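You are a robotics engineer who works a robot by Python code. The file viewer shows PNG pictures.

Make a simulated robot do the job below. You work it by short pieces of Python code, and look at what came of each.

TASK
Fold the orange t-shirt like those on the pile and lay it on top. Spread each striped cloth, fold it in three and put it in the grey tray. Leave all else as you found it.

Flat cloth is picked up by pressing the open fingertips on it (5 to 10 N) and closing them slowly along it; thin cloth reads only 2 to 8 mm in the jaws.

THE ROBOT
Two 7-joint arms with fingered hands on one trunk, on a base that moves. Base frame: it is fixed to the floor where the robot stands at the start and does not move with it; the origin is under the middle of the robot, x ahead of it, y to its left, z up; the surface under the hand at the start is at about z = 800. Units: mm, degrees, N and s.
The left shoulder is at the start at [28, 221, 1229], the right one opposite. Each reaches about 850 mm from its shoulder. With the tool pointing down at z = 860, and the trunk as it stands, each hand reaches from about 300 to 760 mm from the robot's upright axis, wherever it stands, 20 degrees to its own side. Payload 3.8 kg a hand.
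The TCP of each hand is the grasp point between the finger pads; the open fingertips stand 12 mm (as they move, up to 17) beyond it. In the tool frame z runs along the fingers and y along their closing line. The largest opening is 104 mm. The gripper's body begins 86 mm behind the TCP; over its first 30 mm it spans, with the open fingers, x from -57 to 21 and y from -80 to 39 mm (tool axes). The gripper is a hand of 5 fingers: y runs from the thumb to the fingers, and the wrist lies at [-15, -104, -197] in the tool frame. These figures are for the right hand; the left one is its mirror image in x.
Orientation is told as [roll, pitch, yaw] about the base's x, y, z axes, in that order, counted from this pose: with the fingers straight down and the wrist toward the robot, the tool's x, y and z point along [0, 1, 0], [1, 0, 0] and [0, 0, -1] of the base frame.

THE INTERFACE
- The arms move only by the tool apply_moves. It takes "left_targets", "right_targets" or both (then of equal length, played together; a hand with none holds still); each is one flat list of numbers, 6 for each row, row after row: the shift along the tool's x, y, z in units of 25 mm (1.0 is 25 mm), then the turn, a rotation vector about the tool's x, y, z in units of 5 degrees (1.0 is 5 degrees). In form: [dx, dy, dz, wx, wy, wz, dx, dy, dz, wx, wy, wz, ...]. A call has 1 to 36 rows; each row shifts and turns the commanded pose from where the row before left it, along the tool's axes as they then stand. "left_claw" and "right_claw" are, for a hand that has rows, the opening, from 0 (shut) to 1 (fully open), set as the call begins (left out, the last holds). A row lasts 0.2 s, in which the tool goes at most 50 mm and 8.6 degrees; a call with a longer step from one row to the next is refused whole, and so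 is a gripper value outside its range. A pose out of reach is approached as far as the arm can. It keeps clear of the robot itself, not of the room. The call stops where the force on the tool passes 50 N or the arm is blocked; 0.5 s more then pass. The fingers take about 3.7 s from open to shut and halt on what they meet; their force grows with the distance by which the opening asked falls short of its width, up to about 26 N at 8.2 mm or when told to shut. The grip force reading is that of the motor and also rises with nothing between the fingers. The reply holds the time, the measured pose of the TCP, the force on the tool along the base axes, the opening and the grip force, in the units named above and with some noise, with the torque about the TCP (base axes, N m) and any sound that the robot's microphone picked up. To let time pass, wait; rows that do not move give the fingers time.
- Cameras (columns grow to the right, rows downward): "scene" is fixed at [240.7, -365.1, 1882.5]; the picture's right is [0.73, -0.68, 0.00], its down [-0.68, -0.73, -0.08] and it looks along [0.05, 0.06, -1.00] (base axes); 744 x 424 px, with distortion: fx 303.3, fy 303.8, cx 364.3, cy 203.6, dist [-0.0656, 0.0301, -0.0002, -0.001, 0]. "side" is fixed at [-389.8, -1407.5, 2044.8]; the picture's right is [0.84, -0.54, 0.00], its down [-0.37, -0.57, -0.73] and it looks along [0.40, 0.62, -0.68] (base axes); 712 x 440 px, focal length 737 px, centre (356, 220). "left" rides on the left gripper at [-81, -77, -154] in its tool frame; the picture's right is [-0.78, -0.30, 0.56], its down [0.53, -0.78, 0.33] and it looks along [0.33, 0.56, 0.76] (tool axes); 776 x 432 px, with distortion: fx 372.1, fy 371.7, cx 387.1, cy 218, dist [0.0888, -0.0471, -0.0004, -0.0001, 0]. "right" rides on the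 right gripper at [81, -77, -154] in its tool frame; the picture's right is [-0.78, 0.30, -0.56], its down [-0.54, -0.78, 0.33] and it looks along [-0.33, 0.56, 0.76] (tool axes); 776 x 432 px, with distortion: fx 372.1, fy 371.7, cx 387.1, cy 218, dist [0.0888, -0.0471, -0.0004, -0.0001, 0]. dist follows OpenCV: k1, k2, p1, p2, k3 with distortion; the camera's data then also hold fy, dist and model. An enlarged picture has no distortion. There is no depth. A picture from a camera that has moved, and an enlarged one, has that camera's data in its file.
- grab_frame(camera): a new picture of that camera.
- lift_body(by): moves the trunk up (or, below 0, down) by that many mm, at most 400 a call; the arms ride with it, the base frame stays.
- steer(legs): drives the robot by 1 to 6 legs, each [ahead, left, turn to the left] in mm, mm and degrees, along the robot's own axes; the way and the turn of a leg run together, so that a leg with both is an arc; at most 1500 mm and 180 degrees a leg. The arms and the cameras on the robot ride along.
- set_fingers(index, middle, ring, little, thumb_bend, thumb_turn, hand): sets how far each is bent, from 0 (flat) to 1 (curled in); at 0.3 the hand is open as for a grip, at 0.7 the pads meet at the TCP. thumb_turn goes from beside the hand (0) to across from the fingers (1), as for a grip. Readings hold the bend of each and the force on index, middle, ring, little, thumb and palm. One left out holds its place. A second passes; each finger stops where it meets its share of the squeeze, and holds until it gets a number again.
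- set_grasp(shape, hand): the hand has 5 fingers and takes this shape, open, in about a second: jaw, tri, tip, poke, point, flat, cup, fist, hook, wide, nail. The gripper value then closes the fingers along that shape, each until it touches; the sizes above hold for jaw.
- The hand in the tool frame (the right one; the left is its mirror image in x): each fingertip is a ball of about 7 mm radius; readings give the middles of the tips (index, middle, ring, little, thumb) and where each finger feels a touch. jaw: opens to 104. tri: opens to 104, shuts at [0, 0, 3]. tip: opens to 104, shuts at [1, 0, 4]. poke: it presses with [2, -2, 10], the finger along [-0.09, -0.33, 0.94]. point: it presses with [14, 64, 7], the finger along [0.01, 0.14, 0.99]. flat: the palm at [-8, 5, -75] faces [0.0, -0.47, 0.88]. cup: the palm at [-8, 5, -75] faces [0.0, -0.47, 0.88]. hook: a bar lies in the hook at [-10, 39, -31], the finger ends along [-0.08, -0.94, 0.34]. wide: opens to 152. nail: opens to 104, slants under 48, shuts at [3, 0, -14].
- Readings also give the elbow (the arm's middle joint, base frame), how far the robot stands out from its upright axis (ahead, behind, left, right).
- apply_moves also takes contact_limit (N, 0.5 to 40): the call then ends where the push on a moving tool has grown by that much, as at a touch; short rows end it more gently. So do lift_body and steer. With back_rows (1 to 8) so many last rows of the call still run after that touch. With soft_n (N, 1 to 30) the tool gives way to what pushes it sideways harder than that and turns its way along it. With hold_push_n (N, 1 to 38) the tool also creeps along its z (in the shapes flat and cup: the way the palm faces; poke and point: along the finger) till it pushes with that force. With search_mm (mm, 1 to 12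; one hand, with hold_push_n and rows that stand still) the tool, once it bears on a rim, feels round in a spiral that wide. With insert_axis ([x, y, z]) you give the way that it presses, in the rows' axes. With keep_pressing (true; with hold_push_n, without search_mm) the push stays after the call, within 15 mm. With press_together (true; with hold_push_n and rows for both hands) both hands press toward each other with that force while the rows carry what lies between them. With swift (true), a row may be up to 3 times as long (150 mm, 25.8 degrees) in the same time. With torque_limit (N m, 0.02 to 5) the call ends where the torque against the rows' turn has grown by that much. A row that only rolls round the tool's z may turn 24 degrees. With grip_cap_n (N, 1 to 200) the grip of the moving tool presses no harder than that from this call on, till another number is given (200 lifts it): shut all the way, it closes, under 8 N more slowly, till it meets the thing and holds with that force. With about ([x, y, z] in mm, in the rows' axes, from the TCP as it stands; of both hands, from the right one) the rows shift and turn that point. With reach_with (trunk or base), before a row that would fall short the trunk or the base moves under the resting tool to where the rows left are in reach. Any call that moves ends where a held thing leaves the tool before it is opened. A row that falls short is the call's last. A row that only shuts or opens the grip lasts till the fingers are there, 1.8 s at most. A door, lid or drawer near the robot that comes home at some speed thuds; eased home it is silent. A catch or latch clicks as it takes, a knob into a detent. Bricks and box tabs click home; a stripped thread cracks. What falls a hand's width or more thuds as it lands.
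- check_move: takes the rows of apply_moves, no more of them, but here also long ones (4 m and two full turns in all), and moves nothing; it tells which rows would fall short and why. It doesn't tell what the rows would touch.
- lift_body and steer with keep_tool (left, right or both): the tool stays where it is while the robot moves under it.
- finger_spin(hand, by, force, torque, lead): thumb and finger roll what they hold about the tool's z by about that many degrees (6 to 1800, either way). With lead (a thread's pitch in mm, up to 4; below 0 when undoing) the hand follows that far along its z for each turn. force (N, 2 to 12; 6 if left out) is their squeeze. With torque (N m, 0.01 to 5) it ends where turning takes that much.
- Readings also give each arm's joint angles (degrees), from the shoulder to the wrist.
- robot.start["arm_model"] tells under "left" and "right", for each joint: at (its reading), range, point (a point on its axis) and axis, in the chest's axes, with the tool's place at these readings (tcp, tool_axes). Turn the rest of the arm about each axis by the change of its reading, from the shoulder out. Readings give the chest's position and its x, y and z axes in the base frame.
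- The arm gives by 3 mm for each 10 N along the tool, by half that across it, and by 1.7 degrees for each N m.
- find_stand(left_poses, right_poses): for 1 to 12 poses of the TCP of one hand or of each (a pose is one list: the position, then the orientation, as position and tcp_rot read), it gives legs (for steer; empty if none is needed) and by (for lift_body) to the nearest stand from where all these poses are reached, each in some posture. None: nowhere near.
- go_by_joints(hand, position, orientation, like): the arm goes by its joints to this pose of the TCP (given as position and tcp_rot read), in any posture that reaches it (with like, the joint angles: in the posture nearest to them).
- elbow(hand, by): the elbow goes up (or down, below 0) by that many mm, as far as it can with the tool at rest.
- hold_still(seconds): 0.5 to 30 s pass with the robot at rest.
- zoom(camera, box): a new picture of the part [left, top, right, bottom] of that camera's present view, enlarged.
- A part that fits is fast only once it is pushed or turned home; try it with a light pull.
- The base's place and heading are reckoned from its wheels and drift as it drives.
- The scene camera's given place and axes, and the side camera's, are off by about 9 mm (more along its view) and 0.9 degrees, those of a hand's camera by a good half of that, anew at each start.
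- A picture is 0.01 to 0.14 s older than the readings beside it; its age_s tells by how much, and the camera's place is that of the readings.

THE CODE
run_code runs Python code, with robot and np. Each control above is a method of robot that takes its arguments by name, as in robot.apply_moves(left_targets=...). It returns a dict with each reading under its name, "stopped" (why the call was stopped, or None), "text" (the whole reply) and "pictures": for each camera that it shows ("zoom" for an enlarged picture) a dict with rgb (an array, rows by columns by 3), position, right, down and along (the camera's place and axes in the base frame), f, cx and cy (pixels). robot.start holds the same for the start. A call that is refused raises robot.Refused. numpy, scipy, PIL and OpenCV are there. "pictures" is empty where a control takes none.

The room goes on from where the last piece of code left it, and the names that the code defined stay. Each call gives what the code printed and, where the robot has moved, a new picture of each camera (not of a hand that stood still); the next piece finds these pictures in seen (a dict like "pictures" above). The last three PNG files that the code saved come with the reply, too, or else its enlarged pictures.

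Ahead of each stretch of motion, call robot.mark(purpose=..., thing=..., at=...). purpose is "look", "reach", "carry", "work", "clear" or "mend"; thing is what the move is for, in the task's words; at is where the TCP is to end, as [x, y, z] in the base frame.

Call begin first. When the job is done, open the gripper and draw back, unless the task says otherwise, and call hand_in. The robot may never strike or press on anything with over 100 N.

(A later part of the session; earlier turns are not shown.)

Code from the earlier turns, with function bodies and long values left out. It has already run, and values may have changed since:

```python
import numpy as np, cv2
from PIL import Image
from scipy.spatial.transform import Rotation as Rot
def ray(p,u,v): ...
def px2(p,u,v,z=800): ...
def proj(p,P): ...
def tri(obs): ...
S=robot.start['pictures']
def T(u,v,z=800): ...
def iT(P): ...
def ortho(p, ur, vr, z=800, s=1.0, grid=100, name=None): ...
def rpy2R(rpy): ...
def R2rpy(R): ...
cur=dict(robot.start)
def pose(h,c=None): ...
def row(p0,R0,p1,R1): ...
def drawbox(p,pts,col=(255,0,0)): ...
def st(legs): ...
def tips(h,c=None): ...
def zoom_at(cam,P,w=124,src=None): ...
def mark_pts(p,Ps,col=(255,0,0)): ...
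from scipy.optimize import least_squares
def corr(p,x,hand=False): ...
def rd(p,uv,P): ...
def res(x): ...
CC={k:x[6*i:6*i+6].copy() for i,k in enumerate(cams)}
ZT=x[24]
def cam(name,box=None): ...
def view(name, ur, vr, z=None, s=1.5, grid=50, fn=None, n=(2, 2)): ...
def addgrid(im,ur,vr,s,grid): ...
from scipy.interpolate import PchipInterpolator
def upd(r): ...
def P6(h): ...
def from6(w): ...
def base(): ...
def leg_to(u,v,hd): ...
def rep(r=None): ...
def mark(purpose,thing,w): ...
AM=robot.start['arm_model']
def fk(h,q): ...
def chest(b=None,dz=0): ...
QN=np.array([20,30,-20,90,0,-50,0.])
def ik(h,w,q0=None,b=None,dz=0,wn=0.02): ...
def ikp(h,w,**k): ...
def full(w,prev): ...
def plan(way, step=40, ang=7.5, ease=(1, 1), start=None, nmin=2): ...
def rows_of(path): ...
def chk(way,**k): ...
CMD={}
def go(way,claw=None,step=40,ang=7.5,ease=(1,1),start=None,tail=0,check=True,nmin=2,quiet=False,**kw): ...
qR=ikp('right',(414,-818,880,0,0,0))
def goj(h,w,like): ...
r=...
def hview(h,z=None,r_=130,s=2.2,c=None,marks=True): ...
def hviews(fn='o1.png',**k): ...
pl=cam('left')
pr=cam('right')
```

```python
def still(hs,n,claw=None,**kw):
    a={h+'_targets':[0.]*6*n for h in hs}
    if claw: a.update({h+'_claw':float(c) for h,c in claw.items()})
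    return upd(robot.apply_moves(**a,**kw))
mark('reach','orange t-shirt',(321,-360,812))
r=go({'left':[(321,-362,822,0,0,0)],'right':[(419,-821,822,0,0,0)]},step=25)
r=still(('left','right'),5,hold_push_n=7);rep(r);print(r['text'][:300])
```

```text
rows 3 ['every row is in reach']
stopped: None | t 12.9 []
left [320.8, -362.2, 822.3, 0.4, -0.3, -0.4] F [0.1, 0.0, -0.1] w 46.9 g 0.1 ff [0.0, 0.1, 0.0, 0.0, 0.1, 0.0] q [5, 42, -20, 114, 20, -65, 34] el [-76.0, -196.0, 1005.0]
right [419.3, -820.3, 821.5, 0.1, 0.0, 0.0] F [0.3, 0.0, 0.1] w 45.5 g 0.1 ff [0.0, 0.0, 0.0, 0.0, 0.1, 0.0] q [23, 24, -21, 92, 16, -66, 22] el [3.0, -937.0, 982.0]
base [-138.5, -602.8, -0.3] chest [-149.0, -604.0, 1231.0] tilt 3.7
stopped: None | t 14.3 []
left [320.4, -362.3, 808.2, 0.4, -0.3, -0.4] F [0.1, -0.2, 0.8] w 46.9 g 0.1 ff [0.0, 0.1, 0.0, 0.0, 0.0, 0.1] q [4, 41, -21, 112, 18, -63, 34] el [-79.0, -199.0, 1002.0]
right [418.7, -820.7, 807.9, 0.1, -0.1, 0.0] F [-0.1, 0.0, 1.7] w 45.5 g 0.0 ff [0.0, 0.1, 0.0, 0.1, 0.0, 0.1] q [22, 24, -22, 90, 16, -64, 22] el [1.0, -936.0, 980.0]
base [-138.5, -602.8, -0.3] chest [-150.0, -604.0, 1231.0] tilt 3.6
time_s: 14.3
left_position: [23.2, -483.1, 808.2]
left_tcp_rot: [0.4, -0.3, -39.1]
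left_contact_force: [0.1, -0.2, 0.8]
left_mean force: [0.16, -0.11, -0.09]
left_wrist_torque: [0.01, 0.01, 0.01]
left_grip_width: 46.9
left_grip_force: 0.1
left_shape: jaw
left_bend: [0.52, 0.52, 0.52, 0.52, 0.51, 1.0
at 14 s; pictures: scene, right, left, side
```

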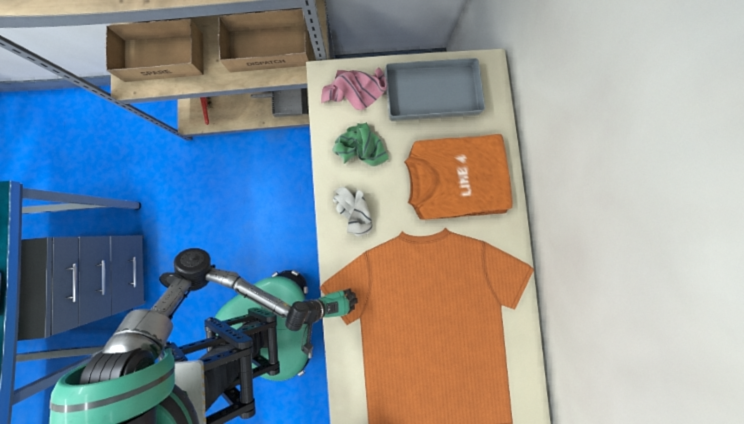

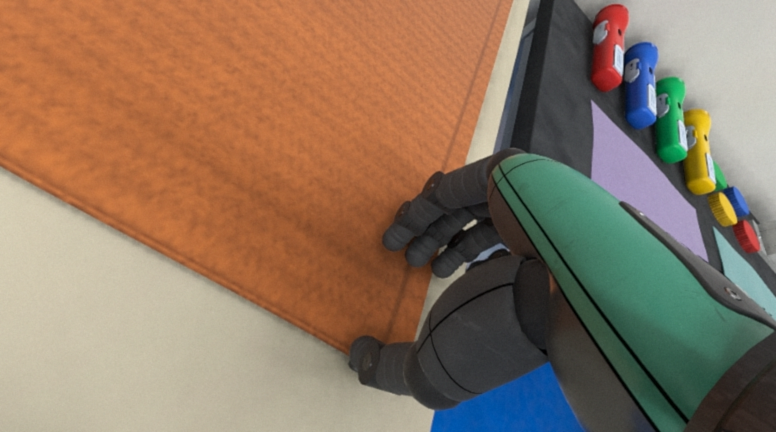

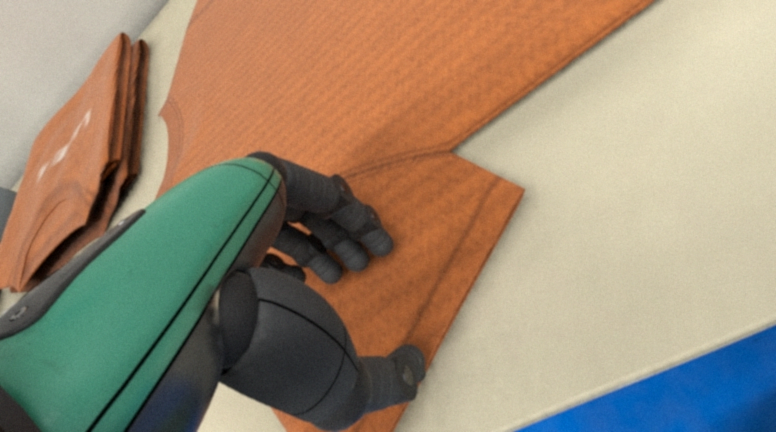

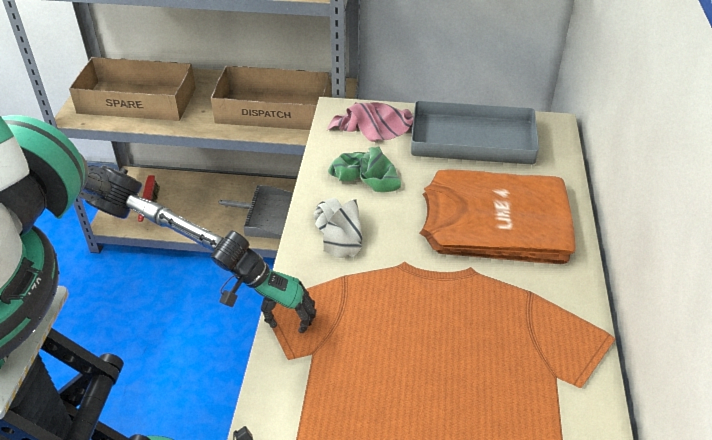

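```python
r=still(('left','right'),4,hold_push_n=7);rep(r)
r=still(('left','right'),10,claw={'left':0,'right':0},hold_push_n=7);rep(r)
print(cur['left_fingertips'],cur['right_fingertips'])
a=cam('left',[270,150,520,400]);b=cam('right',[260,150,510,400])
Image.fromarray(np.vstack([a['rgb'],b['rgb']])).save('o1.png')
Image.fromarray(zoom_at('side',pose('left')[0]+[0,0,10],w=124)['rgb']).save('o2.png')
```

```text
stopped: None | t 15.7 []
left [321.1, -362.4, 807.5, 0.4, -0.3, -0.4] F [0.5, 0.4, 5.7] w 47.2 g 0.1 ff [0.1, 0.0, 0.0, 0.0, 0.0, 0.0] q [5, 41, -21, 112, 18, -63, 34] el [-77.0, -201.0, 1002.0]
right [418.9, -820.6, 807.5, 0.1, -0.3, 0.0] F [-0.5, -0.2, 7.8] w 45.5 g 0.1 ff [0.1, 0.1, 0.1, 0.1, 0.0, 0.0] q [22, 24, -22, 90, 16, -64, 22] el [1.0, -935.0, 980.0]
base [-138.5, -602.8, -0.3] chest [-151.0, -604.0, 1231.0] tilt 3.6
stopped: None | t 20.2 []
left [320.7, -362.6, 807.9, 0.3, -0.6, -0.5] F [-0.8, 0.3, 7.2] w 0.0 g 26.0 ff [0.0, 0.0, 0.1, 0.1, 0.0, 0.0] q [4, 41, -21, 112, 18, -62, 34] el [-79.0, -199.0, 1002.0]
right [418.0, -820.5, 808.0, 0.2, -0.3, 0.0] F [-0.8, 0.4, 6.8] w 0.0 g 25.5 ff [0.1, 0.0, 0.1, 0.0, 0.0, 0.0] q [22, 24, -22, 90, 16, -64, 22] el [1.0, -935.0, 980.0]
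base [-138.5, -602.8, -0.3] chest [-151.0, -605.0, 1231.0] tilt 3.6
[[-4.5, 4.5, 5.4], [13.6, 1.1, 4.3], [27.3, 0.4, 0.7], [42.6, 1.9, -12.3], [0.5, -7.7, 3.0]] [[7.3, 4.7, 4.9], [-9.2, 4.0, 3.8], [-27.1, -0.9, 1.1], [-42.1, 2.2, -11.9], [0.2, -9.9, 3.7]]
at 20 s; pictures: scene, right, left, side, o1.png, o2.png
```

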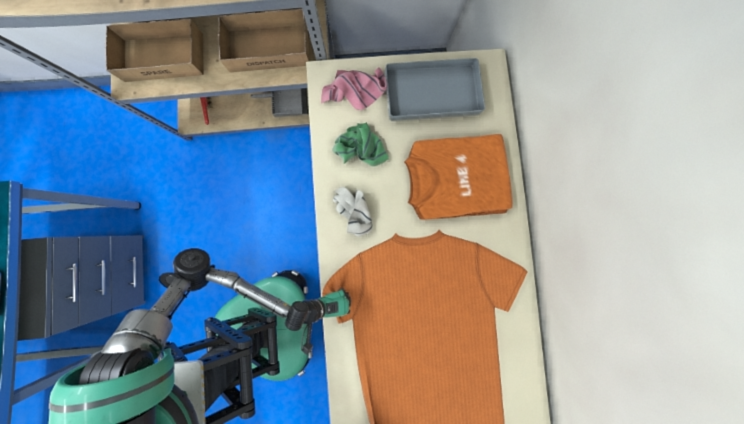

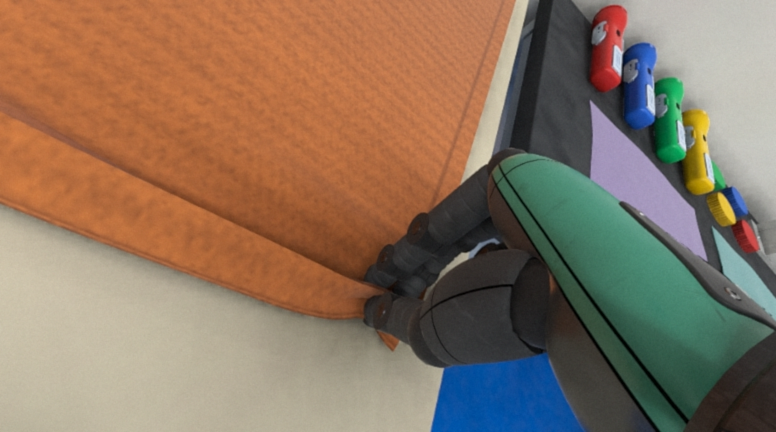

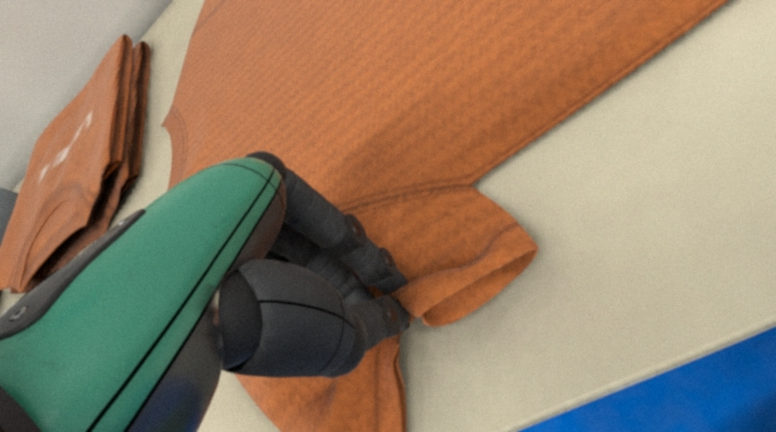

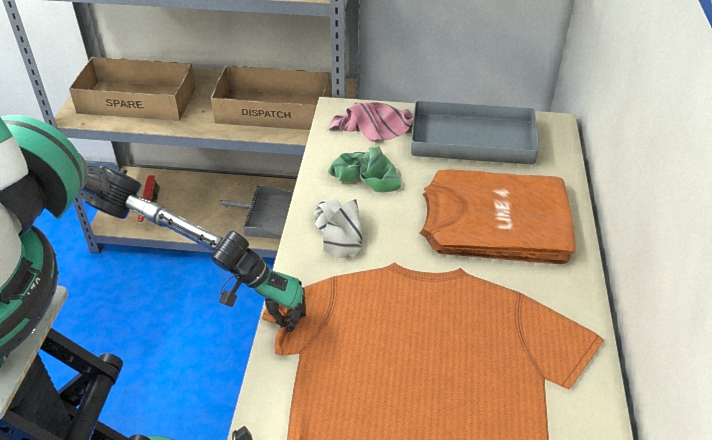

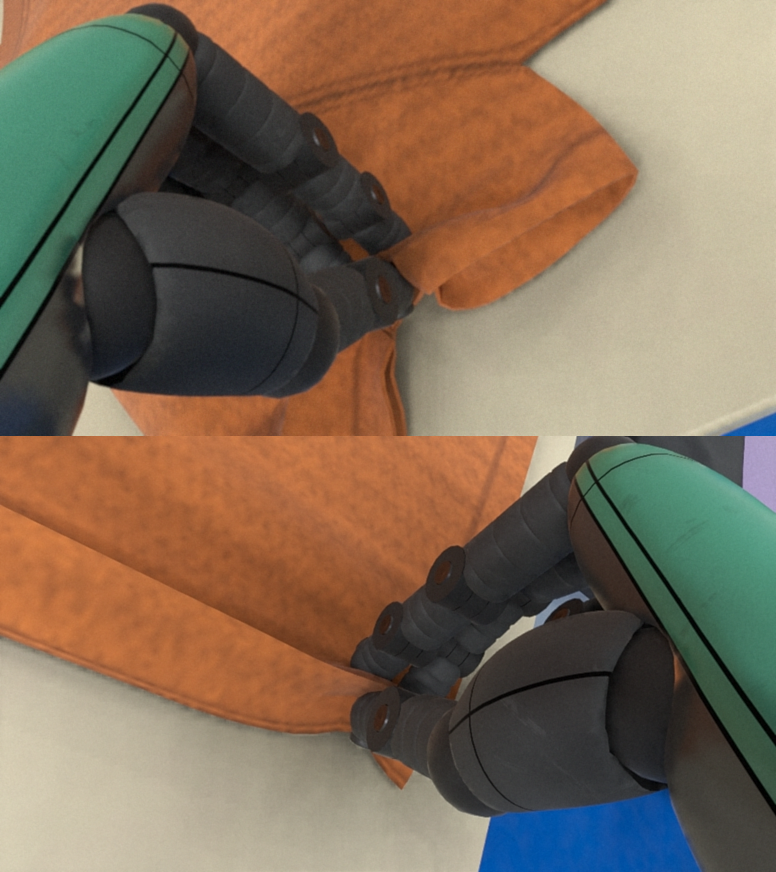

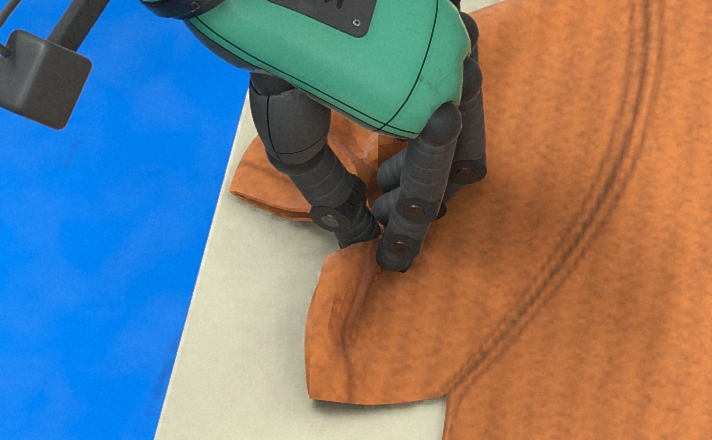

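```python
ZT=797.5
mark('work','orange t-shirt',(230,-378,930))
r=go({'left':[(305,-365,840,0,0,0),(230,-378,930,0,0,0)],'right':[(395,-822,825,0,0,0),(294,-828,852,0,0,0)]},step=25)
_=view('scene',(150,1050),(-900,-50),z=805,s=1.0,fn='o1.png')
```

```text
rows 9 ['every row is in reach']
stopped: None | t 22.5 []
left [230.4, -377.4, 926.6, -0.1, 0.5, 0.4] F [-0.1, -0.5, -0.4] w 0.0 g 25.9 ff [0.0, 0.0, 0.1, 0.0, 0.1, 0.0] q [-8, 51, -6, 142, 26, -81, 42] el [-117.0, -159.0, 1039.0]
right [295.2, -828.3, 848.9, -0.2, 0.3, 0.0] F [0.4, -0.1, 0.0] w 0.0 g 26.2 ff [0.0, 0.1, 0.0, 0.0, 0.0, 0.0] q [0, 34, -14, 122, 16, -73, 29] el [-98.0, -985.0, 982.0]
base [-138.5, -602.8, -0.3] chest [-149.0, -604.0, 1231.0] tilt 3.6
at 23 s; pictures: scene, right, left, side, o1.png
```

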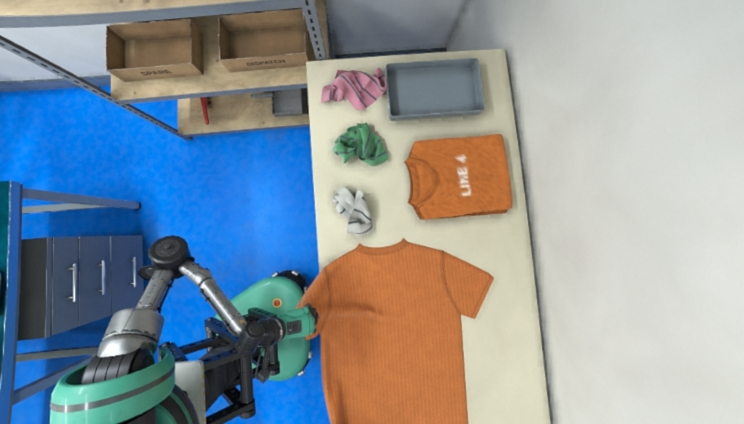

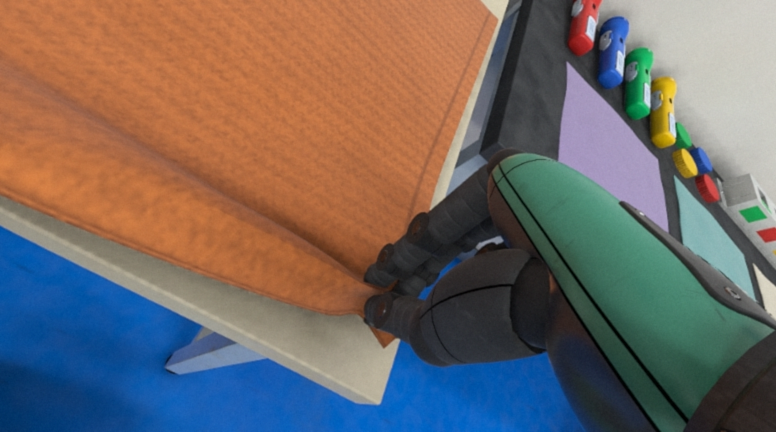

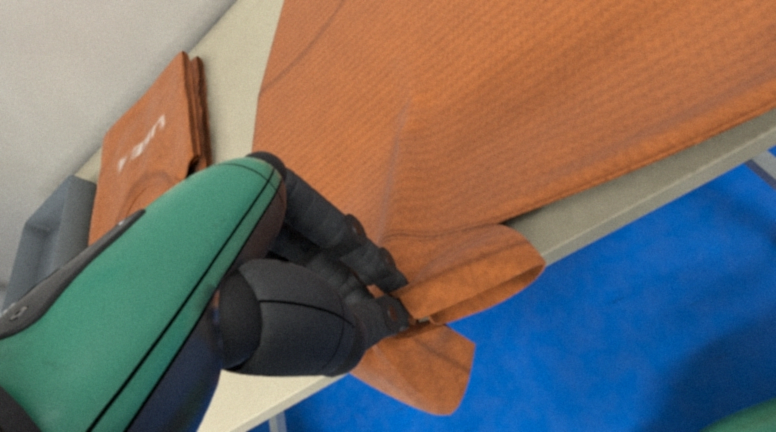

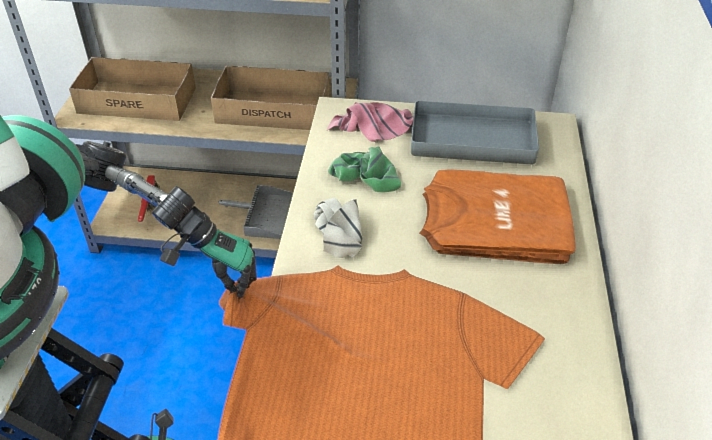

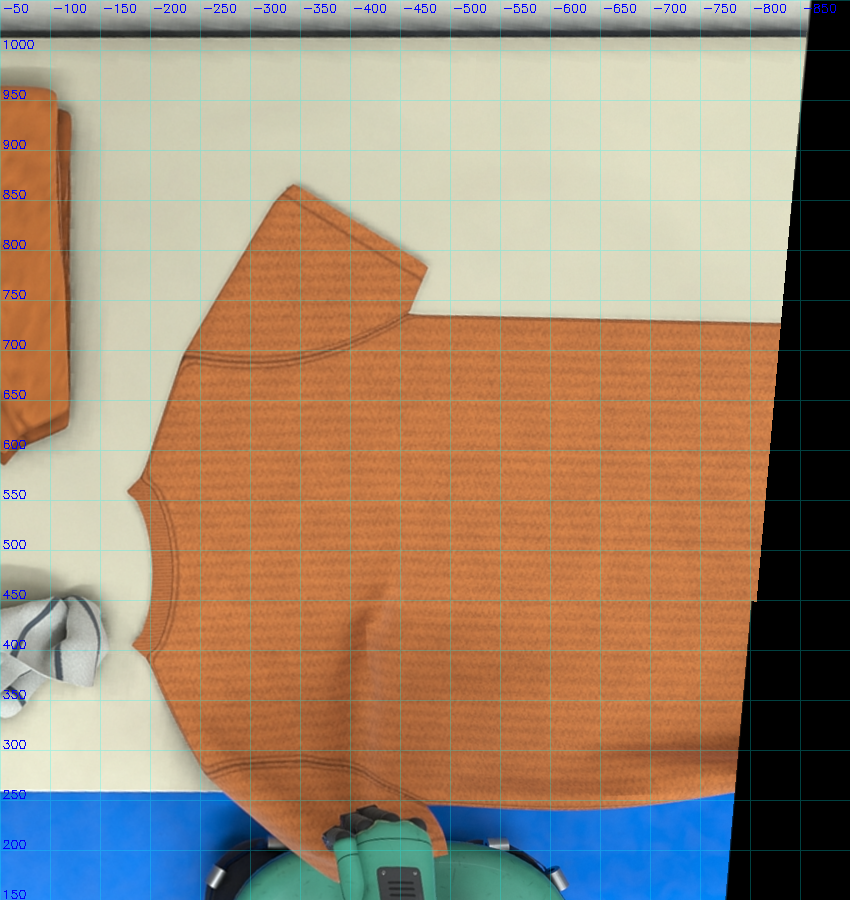

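```python
mark('work','orange t-shirt',(484,-368,828))
r=go({'left':[(310,-373,945,0,0,0),(405,-370,915,0,5,0),(468,-368,860,0,10,0),(484,-368,830,0,12,0)],
      'right':[(325,-828,862,0,8,0),(358,-828,860,0,18,0),(380,-828,844,0,27,0),(388,-828,828,0,30,0)]},step=28,ang=5)
_=view('scene',(150,950),(-900,-50),z=808,s=1.0,fn='o1.png')
Image.fromarray(cam('side',[220,250,500,440])['rgb']).save('o2.png')
```

```text
rows 13 ['every row is in reach']
stopped: None | t 26.3 []
left [484.0, -368.7, 830.8, 0.0, 12.1, -0.5] F [-0.1, -1.0, -0.6] w 0.0 g 26.2 ff [0.1, 0.0, 0.0, 0.0, 0.0, 0.1] q [47, 22, -30, 61, 29, -70, 14] el [100.0, -291.0, 1045.0]
right [387.5, -827.4, 828.0, 0.5, 30.0, 0.1] F [0.3, 0.3, 0.1] w 0.0 g 26.3 ff [0.0, 0.1, 0.0, 0.0, 0.0, 0.1] q [40, 20, -24, 72, 28, -93, 15] el [75.0, -915.0, 1019.0]
base [-138.5, -602.8, -0.3] chest [-149.0, -605.0, 1231.0] tilt 3.7
at 26 s; pictures: scene, right, left, side, o1.png, o2.png
```

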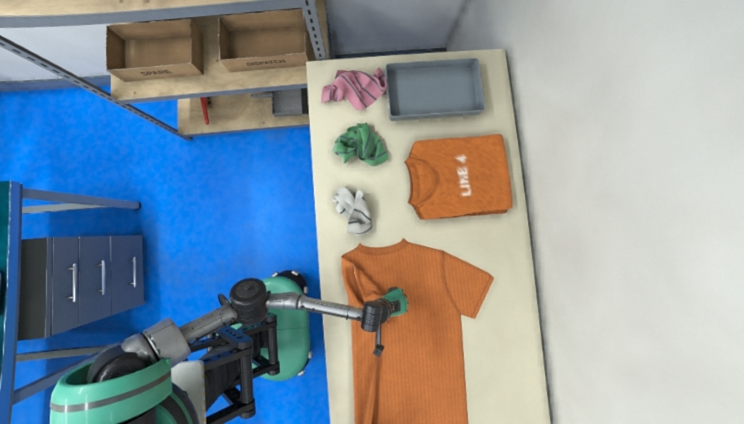

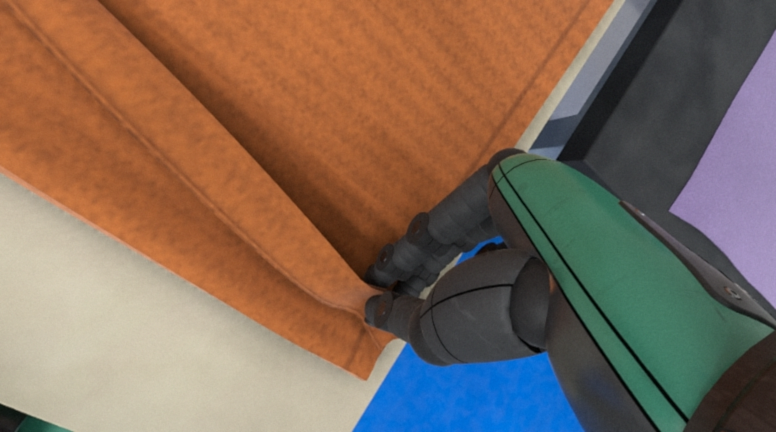

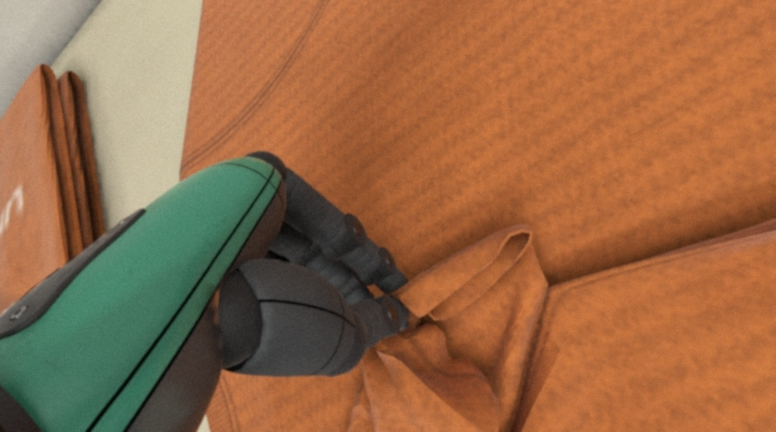

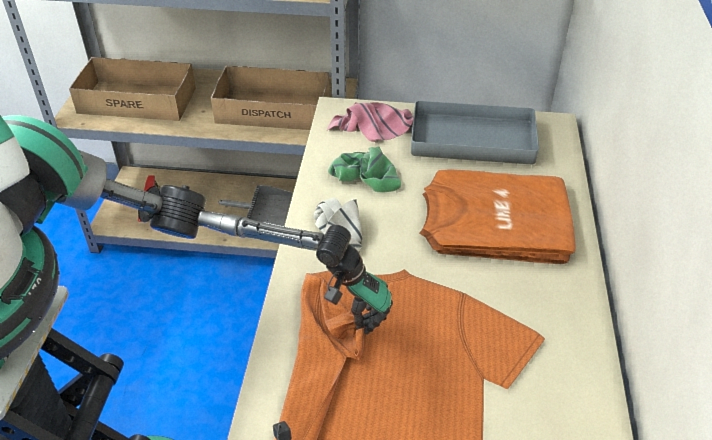

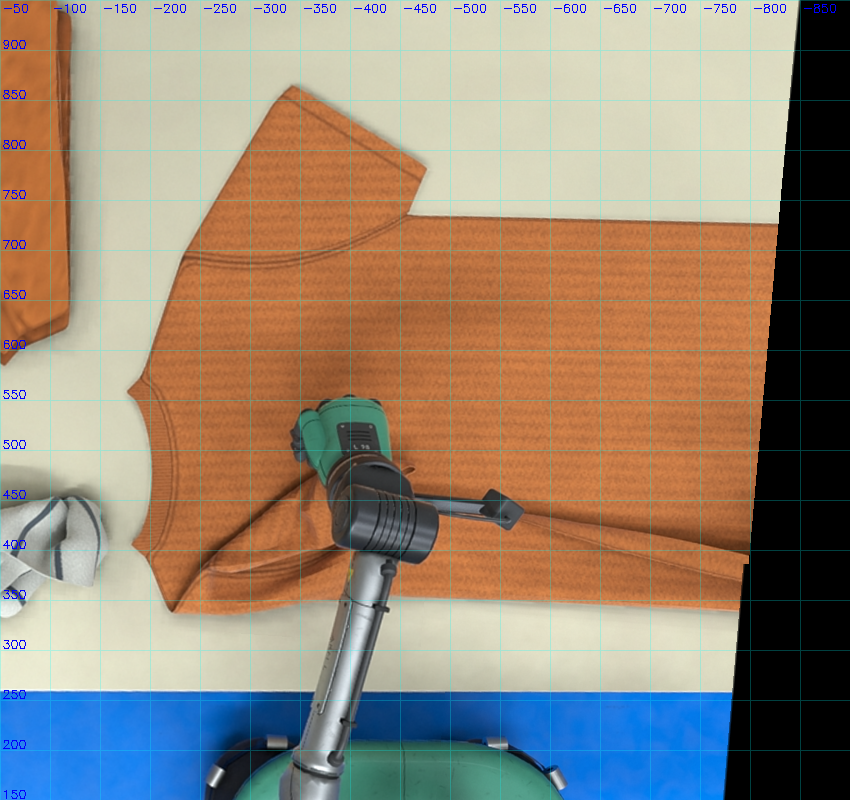

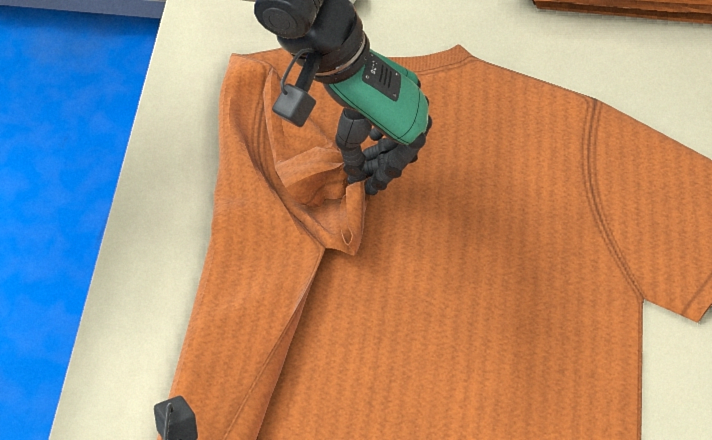

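```python
mark('clear','orange t-shirt',(510,-368,900))
r=go({'left':[(492,-368,830,0,12,0)],'right':[(396,-828,828,0,30,0)]},claw={'left':0.3,'right':0.3},nmin=5)
r=go({'left':[(510,-368,842,0,8,0),(535,-368,900,0,0,0)],'right':[(425,-828,840,0,28,0),(470,-825,900,0,10,0)]},claw={'left':0.45,'right':0.45},step=25)
_=view('scene',(150,950),(-900,-50),z=808,s=1.0,fn='o1.png')
Image.fromarray(cam('side',[220,250,500,440])['rgb']).save('o2.png')
```

```text
rows 5 ['every row is in reach']
stopped: None | t 27.5 []
left [492.4, -368.5, 829.5, -0.0, 12.1, 0.0] F [0.3, -0.7, -0.5] w 31.7 g 0.0 ff [0.0, 0.0, 0.0, 0.0, 0.0, 0.0] q [49, 20, -30, 58, 29, -69, 14] el [107.0, -298.0, 1050.0]
right [396.3, -827.7, 827.7, -0.1, 30.0, -0.2] F [-0.1, 0.2, 0.1] w 32.7 g 0.0 ff [0.0, 0.1, 0.0, 0.0, 0.0, 0.1] q [42, 19, -24, 69, 28, -92, 14] el [83.0, -910.0, 1024.0]
base [-138.5, -602.8, -0.3] chest [-149.0, -604.0, 1231.0] tilt 3.7
rows 7 ['every row is in reach']
stopped: None | t 29.4 []
left [535.2, -367.4, 900.3, -0.2, -0.2, 0.3] F [0.2, 0.1, -0.1] w 45.5 g 0.1 ff [0.1, 0.1, 0.0, 0.1, 0.0, 0.0] q [50, 22, -28, 65, 26, -65, 16] el [109.0, -288.0, 1058.0]
right [469.6, -825.3, 899.9, -0.1, 9.9, 0.1] F [0.0, 0.1, 0.4] w 46.2 g 0.2 ff [0.0, 0.1, 0.0, 0.0, 0.1, 0.0] q [44, 20, -23, 76, 24, -82, 16] el [90.0, -916.0, 1034.0]
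base [-138.5, -602.8, -0.3] chest [-149.0, -605.0, 1231.0] tilt 3.7
at 29 s; pictures: scene, right, left, side, o1.png, o2.png
```

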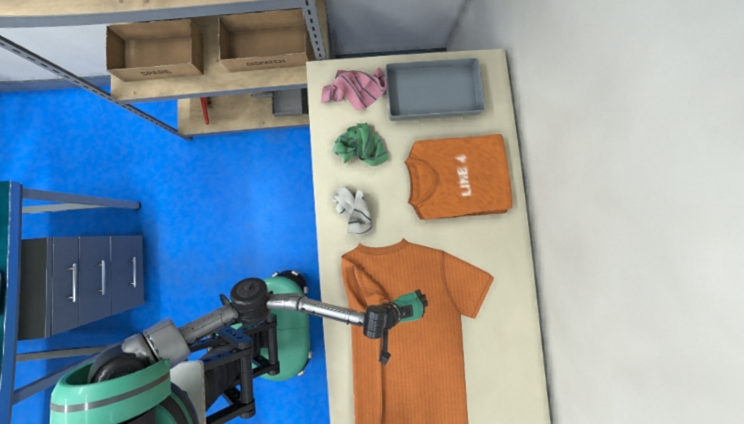

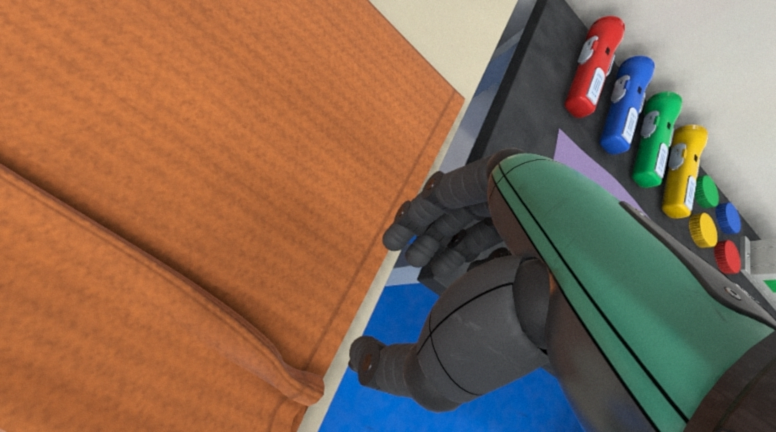

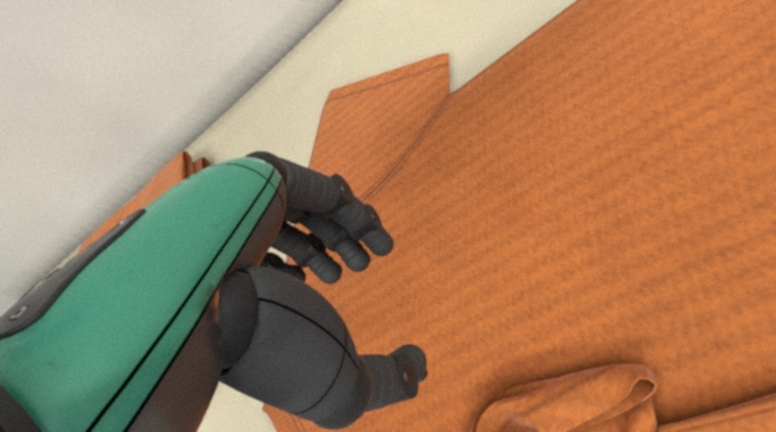

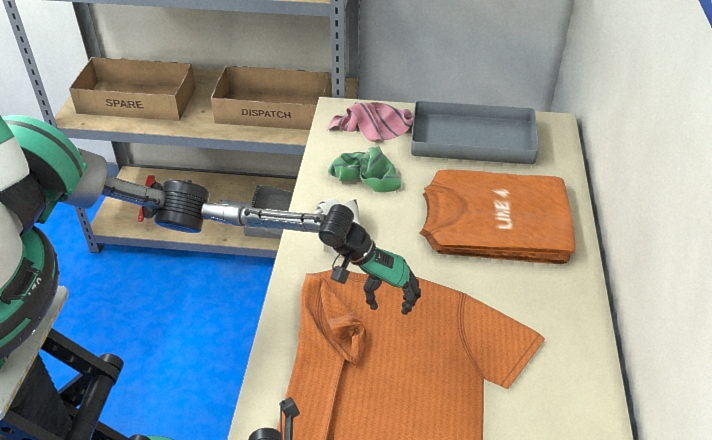

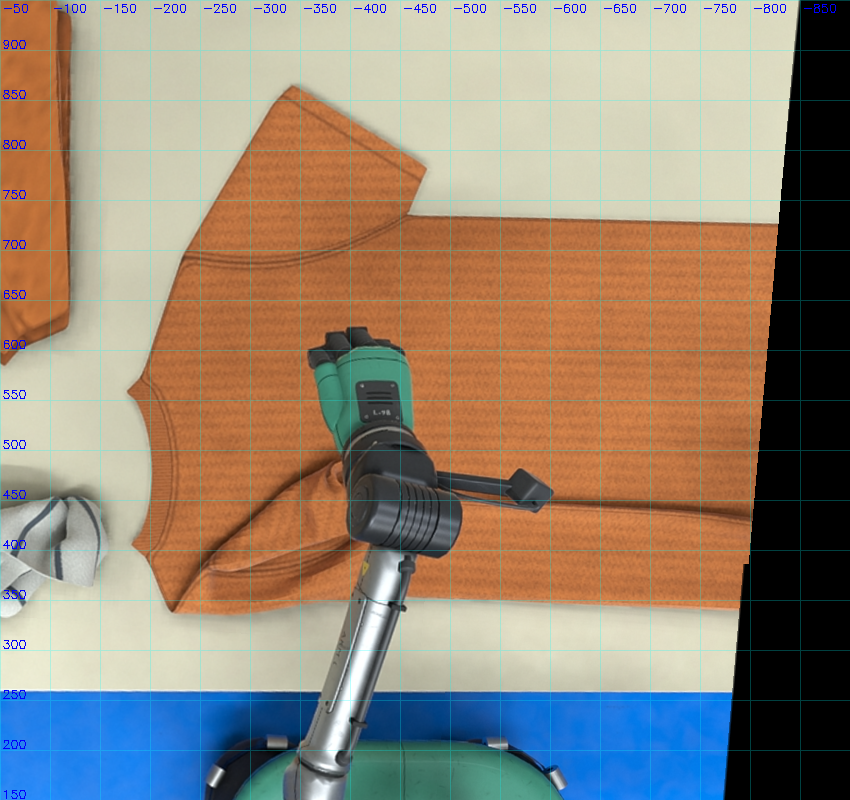

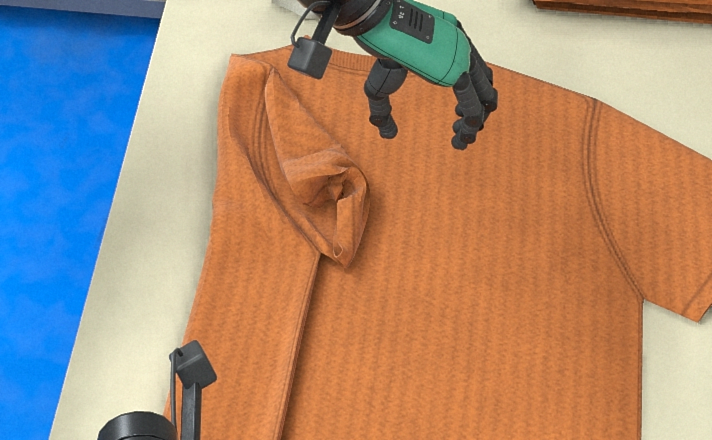

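```python
z1=cam('side',[290,270,400,375]);Image.fromarray(z1['rgb']).save('o1.png')
z2=cam('scene',[330,245,430,325]);Image.fromarray(z2['rgb']).save('o2.png')
z3=cam('right',[200,280,440,432]);Image.fromarray(z3['rgb']).save('o3.png')
```

```text
at 29 s; pictures: o1.png, o2.png, o3.png
```

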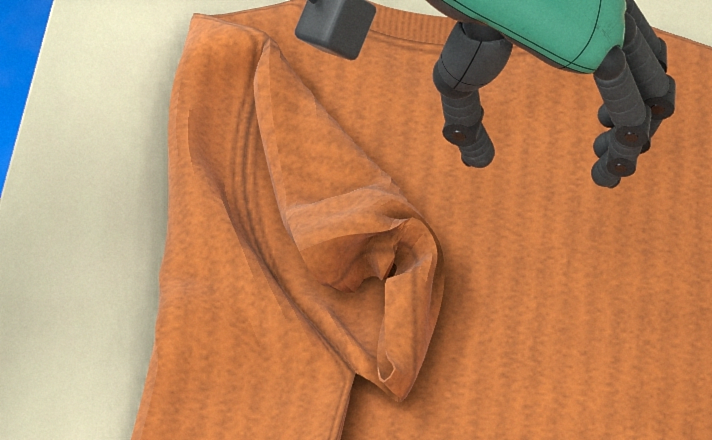

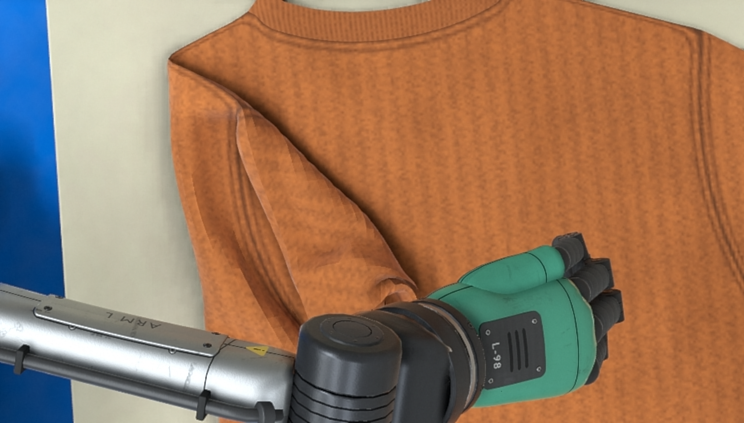

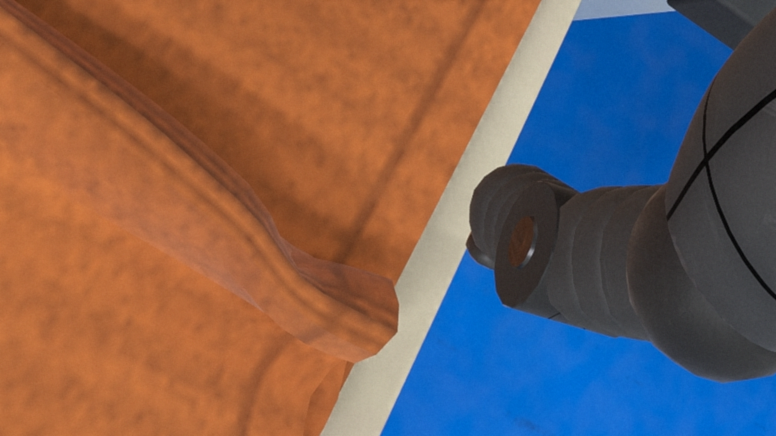

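```python
ps=corr(S['side'],CC['side'])
for n,uv in dict(top=(197,190),knee=(246,213),kneefront=(257,213),rear=(148,257),cross=(213,263),plateF=(228,166),plateB=(152,189)).items():
    o,d=ray(ps,*uv);print(n,[(o+d*(yy-o[1])/d[1]).round().tolist() for yy in (-100,-130)])
print([iT(px2(z1,*uv,z=zz)).round().tolist() for uv,zz in [((335,285),812),((290,215),825),((400,220),830),((388,378),822),((268,42),812),((330,230),830)]])
for dz in (0,-80):
  for b_ in ((90,-505,-8),(100,-505,0)):
    print(dz,b_)
    k=dict(b=b_,dz=dz)
    ikp('left',(824,-333,808,0,0,0),**k);ikp('right',(692,-830,808,0,0,0),**k)
    ikp('left',(420,-380,820,0,0,-45),**k);ikp('left',(420,-333,830,0,-35,0),**k);ikp('right',(560,-830,825,0,-45,0),**k);ikp('left',(610,-333,1000,0,-20,0),**k)
```

```text
top [[-4.0, -100.0, 914.0], [-12.0, -130.0, 940.0]]
knee [[109.0, -100.0, 785.0], [98.0, -130.0, 814.0]]
kneefront [[138.0, -100.0, 771.0], [127.0, -130.0, 800.0]]
rear [[-154.0, -100.0, 770.0], [-159.0, -130.0, 800.0]]
cross [[0.0, -100.0, 663.0], [-9.0, -130.0, 694.0]]
plateF [[81.0, -100.0, 950.0], [71.0, -130.0, 975.0]]
plateB [[-105.0, -100.0, 964.0], [-111.0, -130.0, 989.0]]
[[439.0, -395.0, 812.0], [412.0, -364.0, 825.0], [469.0, -365.0, 830.0], [473.0, -456.0, 822.0], [382.0, -237.0, 812.0], [434.0, -375.0, 830.0]]
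0 (90, -505, -8)
left [824, -333, 808, 0, 0, 0] err 0.0 q [57, 11, -20, 31, 16, -45, 12] el [401.0, -281.0, 1078.0]
right [692, -830, 808, 0, 0, 0] err 0.0 q [39, 19, -21, 63, 26, -56, 1] el [258.0, -838.0, 1016.0]
left [420, -380, 820, 0, 0, -45] err 0.0 q [-23, 48, -12, 134, 34, -54, 1] el [117.0, -70.0, 1038.0]
left [420, -333, 830, 0, -35, 0] err 0.0 q [-24, 62, -46, 132, -65, -68, 107] el [130.0, -39.0, 1081.0]
right [560, -830, 825, 0, -45, 0] err 0.0 q [-13, 23, -4, 101, 10, 0, 11] el [25.0, -835.0, 962.0]
left [610, -333, 1000, 0, -20, 0] err 0.0 q [8, 34, -9, 132, 7, -77, 36] el [220.0, -138.0, 989.0]
0 (100, -505, 0)
left [824, -333, 808, 0, 0, 0] err 7.6 q [67, -1, -22, 11, 15, -35, 9] el [402.0, -300.0, 1123.0]
right [692, -830, 808, 0, 0, 0] err 0.0 q [27, 30, -16, 77, 29, -57, 8] el [259.0, -868.0, 1006.0]
left [420, -380, 820, 0, 0, -45] err 0.0 q [-10, 46, -24, 131, 35, -57, -2] el [106.0, -82.0, 1018.0]
left [420, -333, 830, 0, -35, 0] err 0.0 q [-22, 56, -44, 131, -65, -58, 100] el [68.0, -55.0, 1057.0]
right [560, -830, 825, 0, -45, 0] err 0.0 q [-24, 20, 7, 107, 15, 2, 7] el [28.0, -833.0, 974.0]
left [610, -333, 1000, 0, -20, 0] err 0.0 q [17, 29, -19, 128, 6, -77, 33] el [215.0, -151.0, 982.0]
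-80 (90, -505, -8)
left [824, -333, 808, 0, 0, 0] err 0.0 q [55, 15, -20, 49, 16, -61, 14] el [396.0, -260.0, 993.0]
right [692, -830, 808, 0, 0, 0] err 0.0 q [41, 21, -19, 74, 27, -68, 4] el [263.0, -852.0, 948.0]
left [420, -380, 820, 0, 0, -45] err 3.0 q [-20, 32, 1, 144, 39, -77, -9] el [98.0, -128.0, 911.0]
left [420, -333, 830, 0, -35, 0] err 14.3 q [-6, 74, -63, 144, -60, -81, 107] el [182.0, -20.0, 1041.0]
right [560, -830, 825, 0, -45, 0] err 0.0 q [-14, 30, -2, 115, -1, -13, 29] el [18.0, -867.0, 899.0]
left [610, -333, 1000, 0, -20, 0] err 0.0 q [22, 37, -9, 134, 16, -91, 35] el [275.0, -136.0, 934.0]
-80 (100, -505, 0)
left [824, -333, 808, 0, 0, 0] err 0.0 q [63, 4, -23, 35, 15, -55, 11] el [394.0, -275.0, 1023.0]
right [692, -830, 808, 0, 0, 0] err 0.0 q [30, 33, -13, 86, 31, -69, 10] el [267.0, -881.0, 940.0]
left [420, -380, 820, 0, 0, -45] err 0.0 q [-7, 44, -15, 141, 41, -72, -1] el [116.0, -88.0, 932.0]
left [420, -333, 830, 0, -35, 0] err 8.9 q [-10, 68, -54, 144, -57, -70, 98] el [113.0, -24.0, 1016.0]
right [560, -830, 825, 0, -45, 0] err 0.0 q [-27, 24, 11, 121, 7, -10, 20] el [18.0, -852.0, 908.0]
left [610, -333, 1000, 0, -20, 0] err 0.0 q [30, 29, -19, 130, 13, -90, 32] el [267.0, -152.0, 927.0]
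at 29 s; pictures: none, as the robot has not moved
```

```python
mark('mend','orange t-shirt',(425,-365,822))
r=go({'left':[(430,-362,880,0,0,-30)]},claw={'left':0.42},step=35)
z4=cam('left',[280,130,620,400]);Image.fromarray(z4['rgb']).save('o2.png')
Image.fromarray(hview('left',z=818,r_=110,s=3.2)).save('o1.png')
z5=cam('side',[290,270,400,375]);Image.fromarray(mark_pts(z5,tips('left'))).save('o3.png')
```

```text
rows 6 ['every row is in reach']
stopped: None | t 31.1 []
left [429.6, -361.5, 880.3, 0.1, -0.2, -30.2] F [0.0, -0.2, -0.1] w 44.2 g 0.0 ff [0.0, 0.0, 0.0, 0.0, 0.1, 0.0] q [33, 38, -25, 88, 53, -64, -13] el [30.0, -212.0, 1036.0]
right [469.7, -825.0, 900.0, -0.1, 10.0, 0.1] F [0.0, 0.1, -0.1] w 46.2 g 0.0 ff [0.0, 0.0, 0.1, 0.0, 0.0, 0.0] q [44, 20, -23, 76, 24, -82, 16] el [90.0, -916.0, 1034.0]
base [-138.5, -602.8, -0.3] chest [-149.0, -605.0, 1231.0] tilt 3.6
at 31 s; pictures: scene, left, side, o2.png, o1.png, o3.png
```

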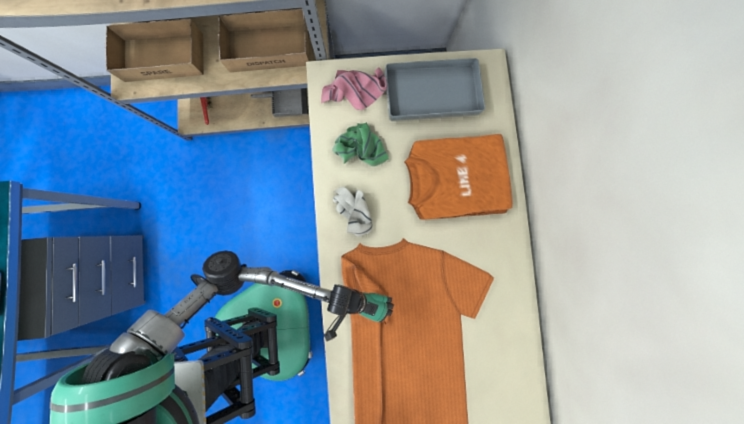

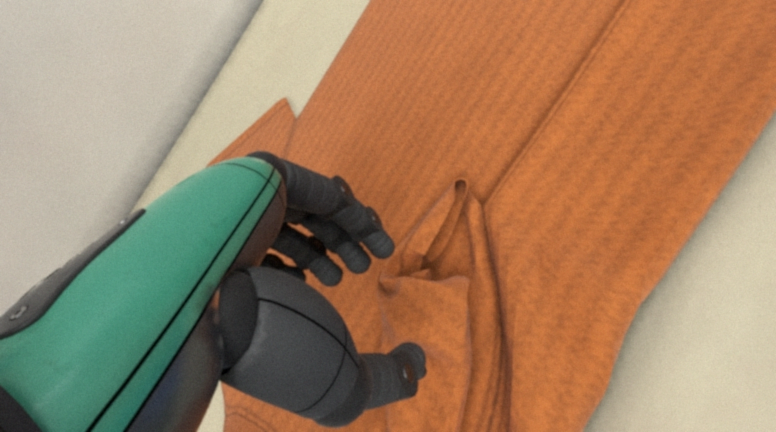

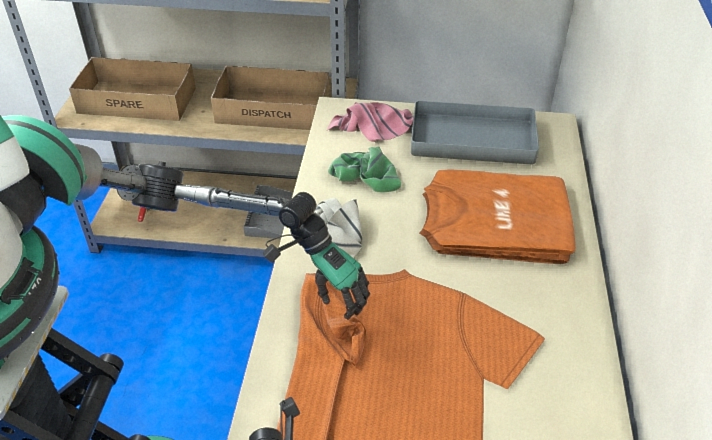

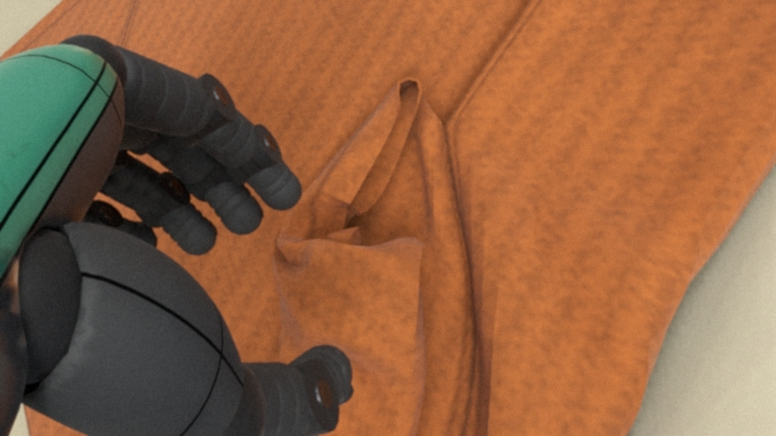

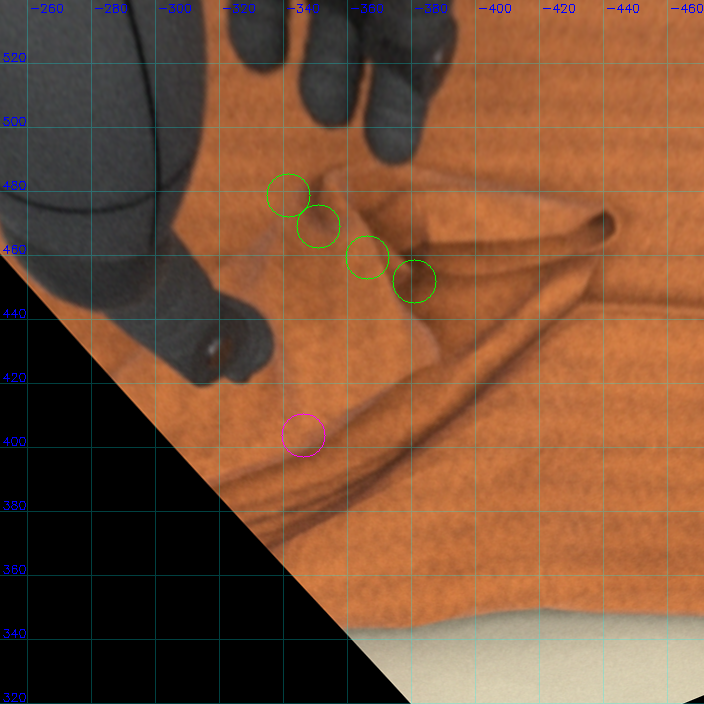

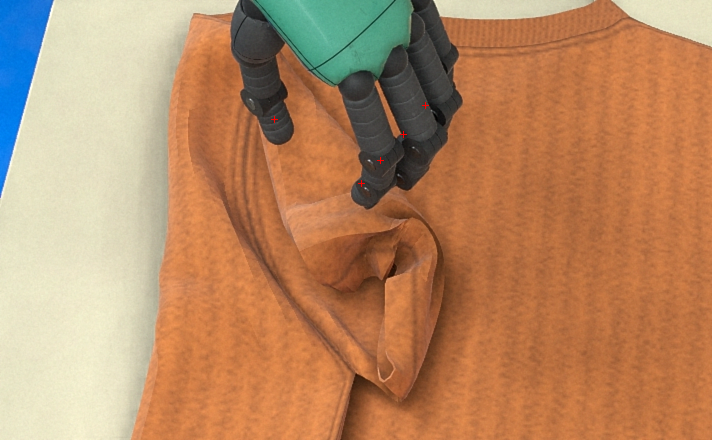

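```python
OFF=np.array([-5.,13,-6,0])  # told minus world: u, v, z, turn about the table point (500,-400)
def told(p):
    q=dict(p);Rz=Rot.from_euler('z',OFF[3],degrees=True).as_matrix();c0=T(500,-400,0)
    q['position']=c0+Rz@(np.array(p['position'])-c0)+T(*OFF[:3])
    for k in('right','down','along'): q[k]=Rz@np.array(p[k])
    return q
s5=told(z5)
for n,a,b in [('armpit',(447,125),(355,374)),('cuffcorner',(409,88),(388,376)),('crest',(278,243),(405,222)),('corner',(420,240),(297,243)),('corner2',(420,240),(318,275)),('v',(352,222),(390,272))]:
    X,e=tri([(z4,*a),(s5,*b)]);print(n,iT(X).round(),np.round(e,1))
print(proj(s5,tips('left')).round())
```

```text
armpit [ 451. -435.  806.] [0. 0.]
cuffcorner [ 469. -441.  817.] [1. 1.]
crest [ 469. -360.  837.] [2.7 2.7]
corner [ 417. -389.  845.] [0.8 0.8]
corner2 [ 427. -389.  822.] [0. 0.]
v [ 461. -379.  815.] [1. 1.]
[[368. 196.]
 [387. 174.]
 [410. 147.]
 [432. 118.]
 [280. 132.]]
at 31 s; pictures: none, as the robot has not moved
```

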